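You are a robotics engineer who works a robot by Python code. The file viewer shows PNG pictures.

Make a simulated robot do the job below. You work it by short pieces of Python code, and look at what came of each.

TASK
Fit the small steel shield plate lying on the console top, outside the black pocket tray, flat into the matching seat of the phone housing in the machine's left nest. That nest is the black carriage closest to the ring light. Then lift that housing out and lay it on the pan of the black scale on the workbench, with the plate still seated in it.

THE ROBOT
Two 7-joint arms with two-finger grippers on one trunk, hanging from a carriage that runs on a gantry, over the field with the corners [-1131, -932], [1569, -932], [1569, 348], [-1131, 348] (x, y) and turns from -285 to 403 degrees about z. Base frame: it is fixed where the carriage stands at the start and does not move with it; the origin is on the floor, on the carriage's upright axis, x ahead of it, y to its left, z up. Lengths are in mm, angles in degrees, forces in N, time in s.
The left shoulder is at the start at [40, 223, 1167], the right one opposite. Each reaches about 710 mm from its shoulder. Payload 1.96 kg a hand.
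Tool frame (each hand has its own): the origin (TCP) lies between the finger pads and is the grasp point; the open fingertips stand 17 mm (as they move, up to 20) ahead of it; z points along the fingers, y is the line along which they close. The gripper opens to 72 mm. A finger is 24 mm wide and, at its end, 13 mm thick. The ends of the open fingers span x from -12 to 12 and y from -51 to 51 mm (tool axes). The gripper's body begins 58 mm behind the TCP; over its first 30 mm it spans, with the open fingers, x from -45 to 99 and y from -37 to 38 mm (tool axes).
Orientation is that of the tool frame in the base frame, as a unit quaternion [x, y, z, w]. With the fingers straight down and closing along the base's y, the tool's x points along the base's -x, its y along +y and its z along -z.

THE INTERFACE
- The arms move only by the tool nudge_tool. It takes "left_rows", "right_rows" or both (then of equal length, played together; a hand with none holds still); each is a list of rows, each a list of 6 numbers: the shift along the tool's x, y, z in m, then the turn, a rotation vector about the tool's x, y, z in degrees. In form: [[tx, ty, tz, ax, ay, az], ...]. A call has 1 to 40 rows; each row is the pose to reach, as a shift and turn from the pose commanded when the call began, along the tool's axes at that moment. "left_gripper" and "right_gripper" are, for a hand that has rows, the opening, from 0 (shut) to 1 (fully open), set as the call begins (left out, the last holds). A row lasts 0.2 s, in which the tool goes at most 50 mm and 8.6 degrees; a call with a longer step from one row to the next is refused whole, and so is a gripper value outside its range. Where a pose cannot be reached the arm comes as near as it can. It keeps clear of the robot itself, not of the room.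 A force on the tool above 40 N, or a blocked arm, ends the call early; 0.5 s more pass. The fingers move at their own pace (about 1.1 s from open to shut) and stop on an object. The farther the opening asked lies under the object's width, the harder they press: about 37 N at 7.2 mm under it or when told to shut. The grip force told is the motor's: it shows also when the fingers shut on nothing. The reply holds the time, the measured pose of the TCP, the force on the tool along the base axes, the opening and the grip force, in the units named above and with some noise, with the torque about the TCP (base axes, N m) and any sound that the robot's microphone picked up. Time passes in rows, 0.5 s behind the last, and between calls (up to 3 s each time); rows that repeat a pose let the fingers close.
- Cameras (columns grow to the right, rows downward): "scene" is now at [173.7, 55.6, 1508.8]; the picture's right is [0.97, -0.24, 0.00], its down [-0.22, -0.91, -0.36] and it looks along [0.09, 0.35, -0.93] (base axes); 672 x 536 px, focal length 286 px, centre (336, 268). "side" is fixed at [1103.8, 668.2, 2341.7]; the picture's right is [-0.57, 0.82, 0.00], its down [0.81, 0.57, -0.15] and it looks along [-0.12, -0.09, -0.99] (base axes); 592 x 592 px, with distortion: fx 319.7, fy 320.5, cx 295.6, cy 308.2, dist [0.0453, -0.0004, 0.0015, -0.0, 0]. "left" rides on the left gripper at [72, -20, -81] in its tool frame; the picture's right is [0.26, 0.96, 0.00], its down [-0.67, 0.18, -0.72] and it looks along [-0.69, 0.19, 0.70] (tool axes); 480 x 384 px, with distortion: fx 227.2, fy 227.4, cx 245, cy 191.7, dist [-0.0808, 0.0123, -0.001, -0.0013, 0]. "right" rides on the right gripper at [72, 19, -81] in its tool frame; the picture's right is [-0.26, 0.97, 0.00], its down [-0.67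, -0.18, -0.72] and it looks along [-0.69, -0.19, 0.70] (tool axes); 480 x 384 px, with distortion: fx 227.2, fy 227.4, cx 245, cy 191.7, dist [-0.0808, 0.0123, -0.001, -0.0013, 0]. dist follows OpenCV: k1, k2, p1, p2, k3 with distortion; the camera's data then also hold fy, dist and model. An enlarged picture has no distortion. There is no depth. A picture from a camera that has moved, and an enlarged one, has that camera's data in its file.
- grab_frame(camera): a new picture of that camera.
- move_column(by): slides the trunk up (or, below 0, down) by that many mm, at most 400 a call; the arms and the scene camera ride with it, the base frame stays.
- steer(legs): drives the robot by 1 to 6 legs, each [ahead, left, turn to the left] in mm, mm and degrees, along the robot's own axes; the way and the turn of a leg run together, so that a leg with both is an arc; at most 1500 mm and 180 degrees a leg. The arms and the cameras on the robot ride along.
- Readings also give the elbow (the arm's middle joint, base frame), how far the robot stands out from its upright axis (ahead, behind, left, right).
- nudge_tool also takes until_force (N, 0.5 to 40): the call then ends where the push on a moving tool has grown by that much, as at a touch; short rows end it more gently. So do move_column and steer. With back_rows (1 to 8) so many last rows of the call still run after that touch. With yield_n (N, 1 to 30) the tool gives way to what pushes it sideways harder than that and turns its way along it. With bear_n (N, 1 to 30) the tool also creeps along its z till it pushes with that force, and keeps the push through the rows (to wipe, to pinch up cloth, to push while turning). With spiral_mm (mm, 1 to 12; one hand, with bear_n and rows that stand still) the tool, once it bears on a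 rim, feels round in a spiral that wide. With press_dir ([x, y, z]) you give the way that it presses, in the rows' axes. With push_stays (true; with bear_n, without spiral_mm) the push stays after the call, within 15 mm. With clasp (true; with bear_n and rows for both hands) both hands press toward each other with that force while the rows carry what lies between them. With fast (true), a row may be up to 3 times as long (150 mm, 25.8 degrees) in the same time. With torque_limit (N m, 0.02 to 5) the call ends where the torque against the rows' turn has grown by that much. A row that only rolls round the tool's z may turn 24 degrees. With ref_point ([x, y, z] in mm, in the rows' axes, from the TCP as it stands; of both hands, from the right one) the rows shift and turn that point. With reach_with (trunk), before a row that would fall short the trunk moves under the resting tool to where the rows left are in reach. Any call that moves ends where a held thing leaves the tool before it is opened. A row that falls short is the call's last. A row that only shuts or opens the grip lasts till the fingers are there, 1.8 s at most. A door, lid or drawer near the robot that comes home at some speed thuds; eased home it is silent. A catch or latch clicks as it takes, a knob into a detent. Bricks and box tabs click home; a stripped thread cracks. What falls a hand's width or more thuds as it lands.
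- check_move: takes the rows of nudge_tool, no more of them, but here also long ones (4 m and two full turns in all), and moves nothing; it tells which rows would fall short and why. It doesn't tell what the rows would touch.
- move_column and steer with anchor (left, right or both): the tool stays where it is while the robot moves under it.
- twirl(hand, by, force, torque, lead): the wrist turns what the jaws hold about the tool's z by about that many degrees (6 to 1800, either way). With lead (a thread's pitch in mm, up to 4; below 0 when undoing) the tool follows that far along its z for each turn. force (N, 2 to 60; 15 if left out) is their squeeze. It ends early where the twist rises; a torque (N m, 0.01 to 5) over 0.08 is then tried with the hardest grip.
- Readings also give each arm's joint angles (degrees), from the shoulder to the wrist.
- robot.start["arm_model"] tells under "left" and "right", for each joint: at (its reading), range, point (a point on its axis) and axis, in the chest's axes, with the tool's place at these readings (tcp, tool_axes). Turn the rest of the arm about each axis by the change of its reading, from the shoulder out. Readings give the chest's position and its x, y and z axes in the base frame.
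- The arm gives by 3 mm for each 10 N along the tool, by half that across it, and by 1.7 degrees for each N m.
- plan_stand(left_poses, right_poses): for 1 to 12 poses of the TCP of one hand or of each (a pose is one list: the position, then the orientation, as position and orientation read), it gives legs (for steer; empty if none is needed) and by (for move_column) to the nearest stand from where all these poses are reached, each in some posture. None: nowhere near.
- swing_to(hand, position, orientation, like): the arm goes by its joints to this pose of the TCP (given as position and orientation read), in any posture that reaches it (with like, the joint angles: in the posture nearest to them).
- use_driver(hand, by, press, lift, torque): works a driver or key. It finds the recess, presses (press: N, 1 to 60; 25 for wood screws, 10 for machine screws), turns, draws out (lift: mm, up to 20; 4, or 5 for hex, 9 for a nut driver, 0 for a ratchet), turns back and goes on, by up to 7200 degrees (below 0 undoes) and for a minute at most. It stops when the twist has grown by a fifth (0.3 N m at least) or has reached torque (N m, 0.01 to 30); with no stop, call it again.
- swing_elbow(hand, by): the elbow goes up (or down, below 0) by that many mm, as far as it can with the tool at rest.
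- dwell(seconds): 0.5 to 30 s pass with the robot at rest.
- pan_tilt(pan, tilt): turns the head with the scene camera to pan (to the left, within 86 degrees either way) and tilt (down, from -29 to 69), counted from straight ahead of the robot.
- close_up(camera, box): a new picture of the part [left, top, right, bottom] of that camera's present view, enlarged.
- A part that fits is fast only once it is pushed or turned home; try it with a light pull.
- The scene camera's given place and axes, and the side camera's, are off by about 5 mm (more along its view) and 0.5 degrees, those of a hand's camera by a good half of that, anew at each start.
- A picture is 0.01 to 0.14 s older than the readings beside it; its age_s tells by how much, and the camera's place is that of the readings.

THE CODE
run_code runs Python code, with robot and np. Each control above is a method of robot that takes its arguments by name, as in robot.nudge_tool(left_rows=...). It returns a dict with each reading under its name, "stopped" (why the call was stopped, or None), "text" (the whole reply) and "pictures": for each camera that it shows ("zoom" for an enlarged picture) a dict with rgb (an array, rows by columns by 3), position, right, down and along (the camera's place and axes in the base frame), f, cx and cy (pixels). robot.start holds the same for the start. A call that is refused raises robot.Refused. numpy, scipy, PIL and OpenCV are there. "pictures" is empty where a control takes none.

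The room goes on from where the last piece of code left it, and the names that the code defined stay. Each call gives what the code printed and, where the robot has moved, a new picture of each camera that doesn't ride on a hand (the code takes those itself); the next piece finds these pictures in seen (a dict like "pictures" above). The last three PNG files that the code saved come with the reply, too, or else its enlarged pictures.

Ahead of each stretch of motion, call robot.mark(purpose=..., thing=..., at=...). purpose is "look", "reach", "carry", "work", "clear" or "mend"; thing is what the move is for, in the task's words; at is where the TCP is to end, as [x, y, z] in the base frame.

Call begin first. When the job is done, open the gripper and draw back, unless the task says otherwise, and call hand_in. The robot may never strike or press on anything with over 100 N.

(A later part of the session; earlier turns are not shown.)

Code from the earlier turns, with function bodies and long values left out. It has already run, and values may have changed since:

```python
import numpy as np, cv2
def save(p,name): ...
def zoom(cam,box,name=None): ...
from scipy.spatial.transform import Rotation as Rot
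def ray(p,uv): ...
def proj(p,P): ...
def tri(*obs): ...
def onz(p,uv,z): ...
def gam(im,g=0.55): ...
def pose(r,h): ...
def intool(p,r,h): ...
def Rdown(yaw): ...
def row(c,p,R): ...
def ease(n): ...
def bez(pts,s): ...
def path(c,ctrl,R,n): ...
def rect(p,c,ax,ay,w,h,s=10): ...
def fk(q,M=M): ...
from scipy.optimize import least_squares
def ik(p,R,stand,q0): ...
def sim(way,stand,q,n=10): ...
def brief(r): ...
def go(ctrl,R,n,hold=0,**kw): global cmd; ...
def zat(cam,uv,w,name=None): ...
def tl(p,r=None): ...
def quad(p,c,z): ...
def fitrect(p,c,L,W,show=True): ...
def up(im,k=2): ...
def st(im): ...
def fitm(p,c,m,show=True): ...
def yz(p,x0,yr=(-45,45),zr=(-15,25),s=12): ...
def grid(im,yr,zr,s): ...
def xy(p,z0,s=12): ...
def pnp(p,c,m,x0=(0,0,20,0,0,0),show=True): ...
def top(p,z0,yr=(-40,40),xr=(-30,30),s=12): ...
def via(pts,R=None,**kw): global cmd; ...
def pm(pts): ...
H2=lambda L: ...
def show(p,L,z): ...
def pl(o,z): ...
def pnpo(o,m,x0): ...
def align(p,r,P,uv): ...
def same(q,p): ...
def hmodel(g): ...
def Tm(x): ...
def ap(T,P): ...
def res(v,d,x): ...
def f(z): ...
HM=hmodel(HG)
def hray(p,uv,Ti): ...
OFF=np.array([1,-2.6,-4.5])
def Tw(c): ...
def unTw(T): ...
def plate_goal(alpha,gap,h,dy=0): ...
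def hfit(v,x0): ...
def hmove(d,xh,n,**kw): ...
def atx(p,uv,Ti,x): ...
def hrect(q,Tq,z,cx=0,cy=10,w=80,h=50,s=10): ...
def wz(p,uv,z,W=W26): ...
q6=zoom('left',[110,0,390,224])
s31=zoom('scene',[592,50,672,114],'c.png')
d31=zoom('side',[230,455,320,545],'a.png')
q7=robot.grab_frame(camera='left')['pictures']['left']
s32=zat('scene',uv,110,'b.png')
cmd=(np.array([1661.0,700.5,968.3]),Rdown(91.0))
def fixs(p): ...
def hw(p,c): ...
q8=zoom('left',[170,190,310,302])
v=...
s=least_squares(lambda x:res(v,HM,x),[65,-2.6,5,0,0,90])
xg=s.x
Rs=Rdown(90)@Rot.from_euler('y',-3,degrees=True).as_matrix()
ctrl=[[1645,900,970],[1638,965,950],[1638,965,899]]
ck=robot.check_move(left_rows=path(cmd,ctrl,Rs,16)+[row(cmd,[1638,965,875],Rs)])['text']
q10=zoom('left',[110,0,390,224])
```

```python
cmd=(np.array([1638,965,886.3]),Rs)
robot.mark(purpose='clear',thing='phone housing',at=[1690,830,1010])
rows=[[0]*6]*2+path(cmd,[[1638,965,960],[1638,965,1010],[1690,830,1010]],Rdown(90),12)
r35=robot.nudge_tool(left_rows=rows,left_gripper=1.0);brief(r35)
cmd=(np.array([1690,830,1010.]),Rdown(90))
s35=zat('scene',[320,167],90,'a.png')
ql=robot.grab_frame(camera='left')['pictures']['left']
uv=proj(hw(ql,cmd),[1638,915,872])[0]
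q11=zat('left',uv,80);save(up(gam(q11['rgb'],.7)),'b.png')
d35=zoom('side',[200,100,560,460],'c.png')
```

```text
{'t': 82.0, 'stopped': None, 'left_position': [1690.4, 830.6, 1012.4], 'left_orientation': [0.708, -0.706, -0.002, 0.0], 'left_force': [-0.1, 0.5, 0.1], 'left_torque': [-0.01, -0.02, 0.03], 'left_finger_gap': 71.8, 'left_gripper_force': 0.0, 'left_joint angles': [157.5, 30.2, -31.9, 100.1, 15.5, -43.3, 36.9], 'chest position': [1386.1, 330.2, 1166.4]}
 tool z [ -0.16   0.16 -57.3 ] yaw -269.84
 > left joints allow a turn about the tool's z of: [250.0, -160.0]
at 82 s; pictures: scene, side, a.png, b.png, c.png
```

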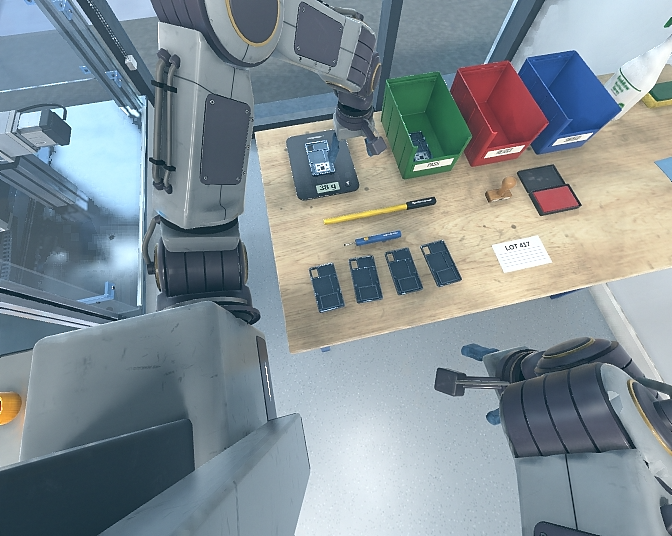

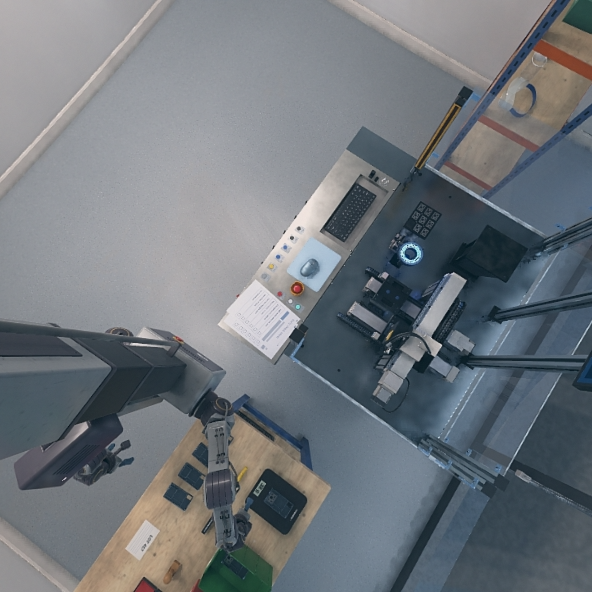

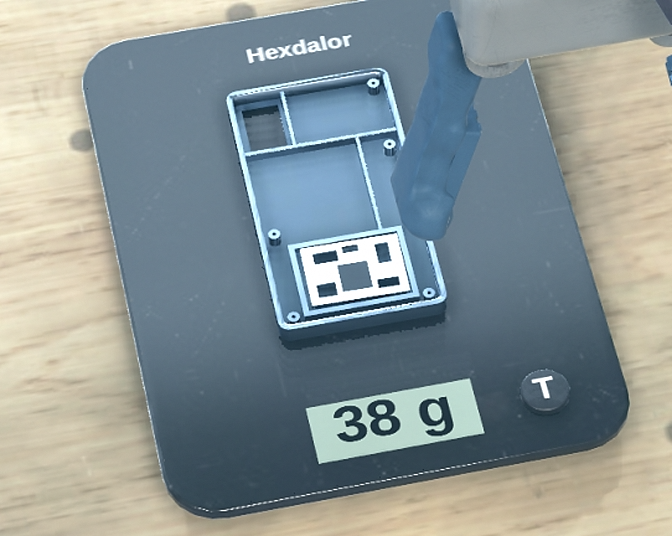

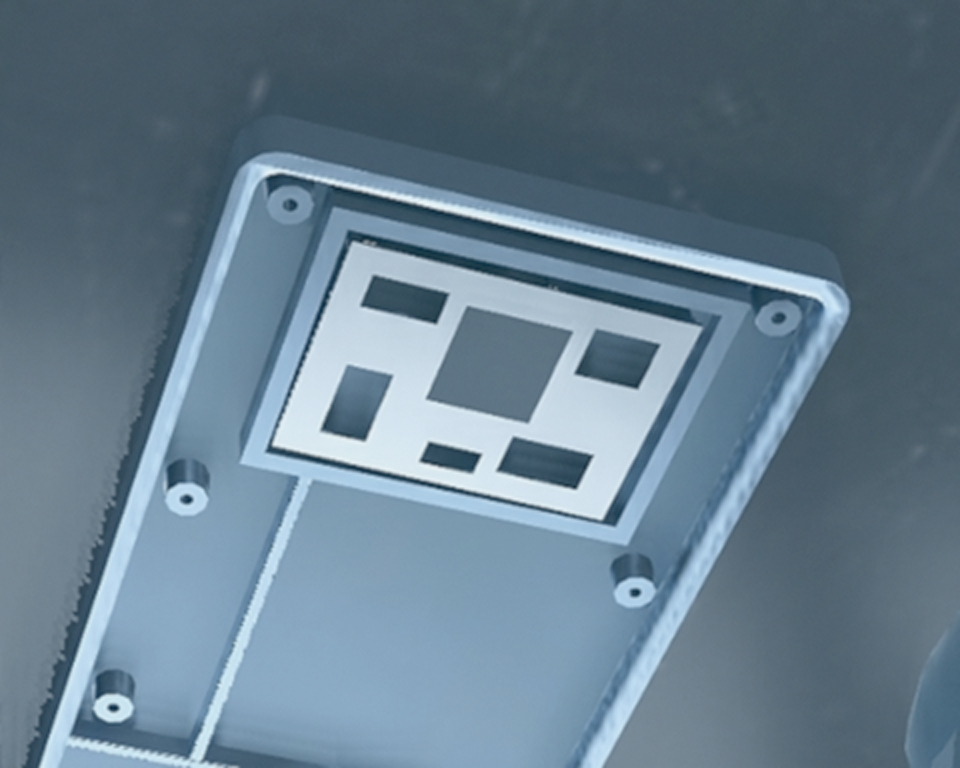

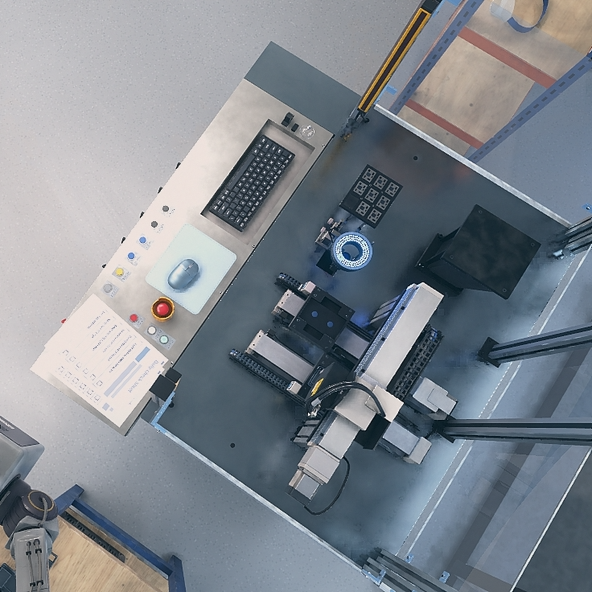

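Request:
hand_in()

```text
Handed in.
```

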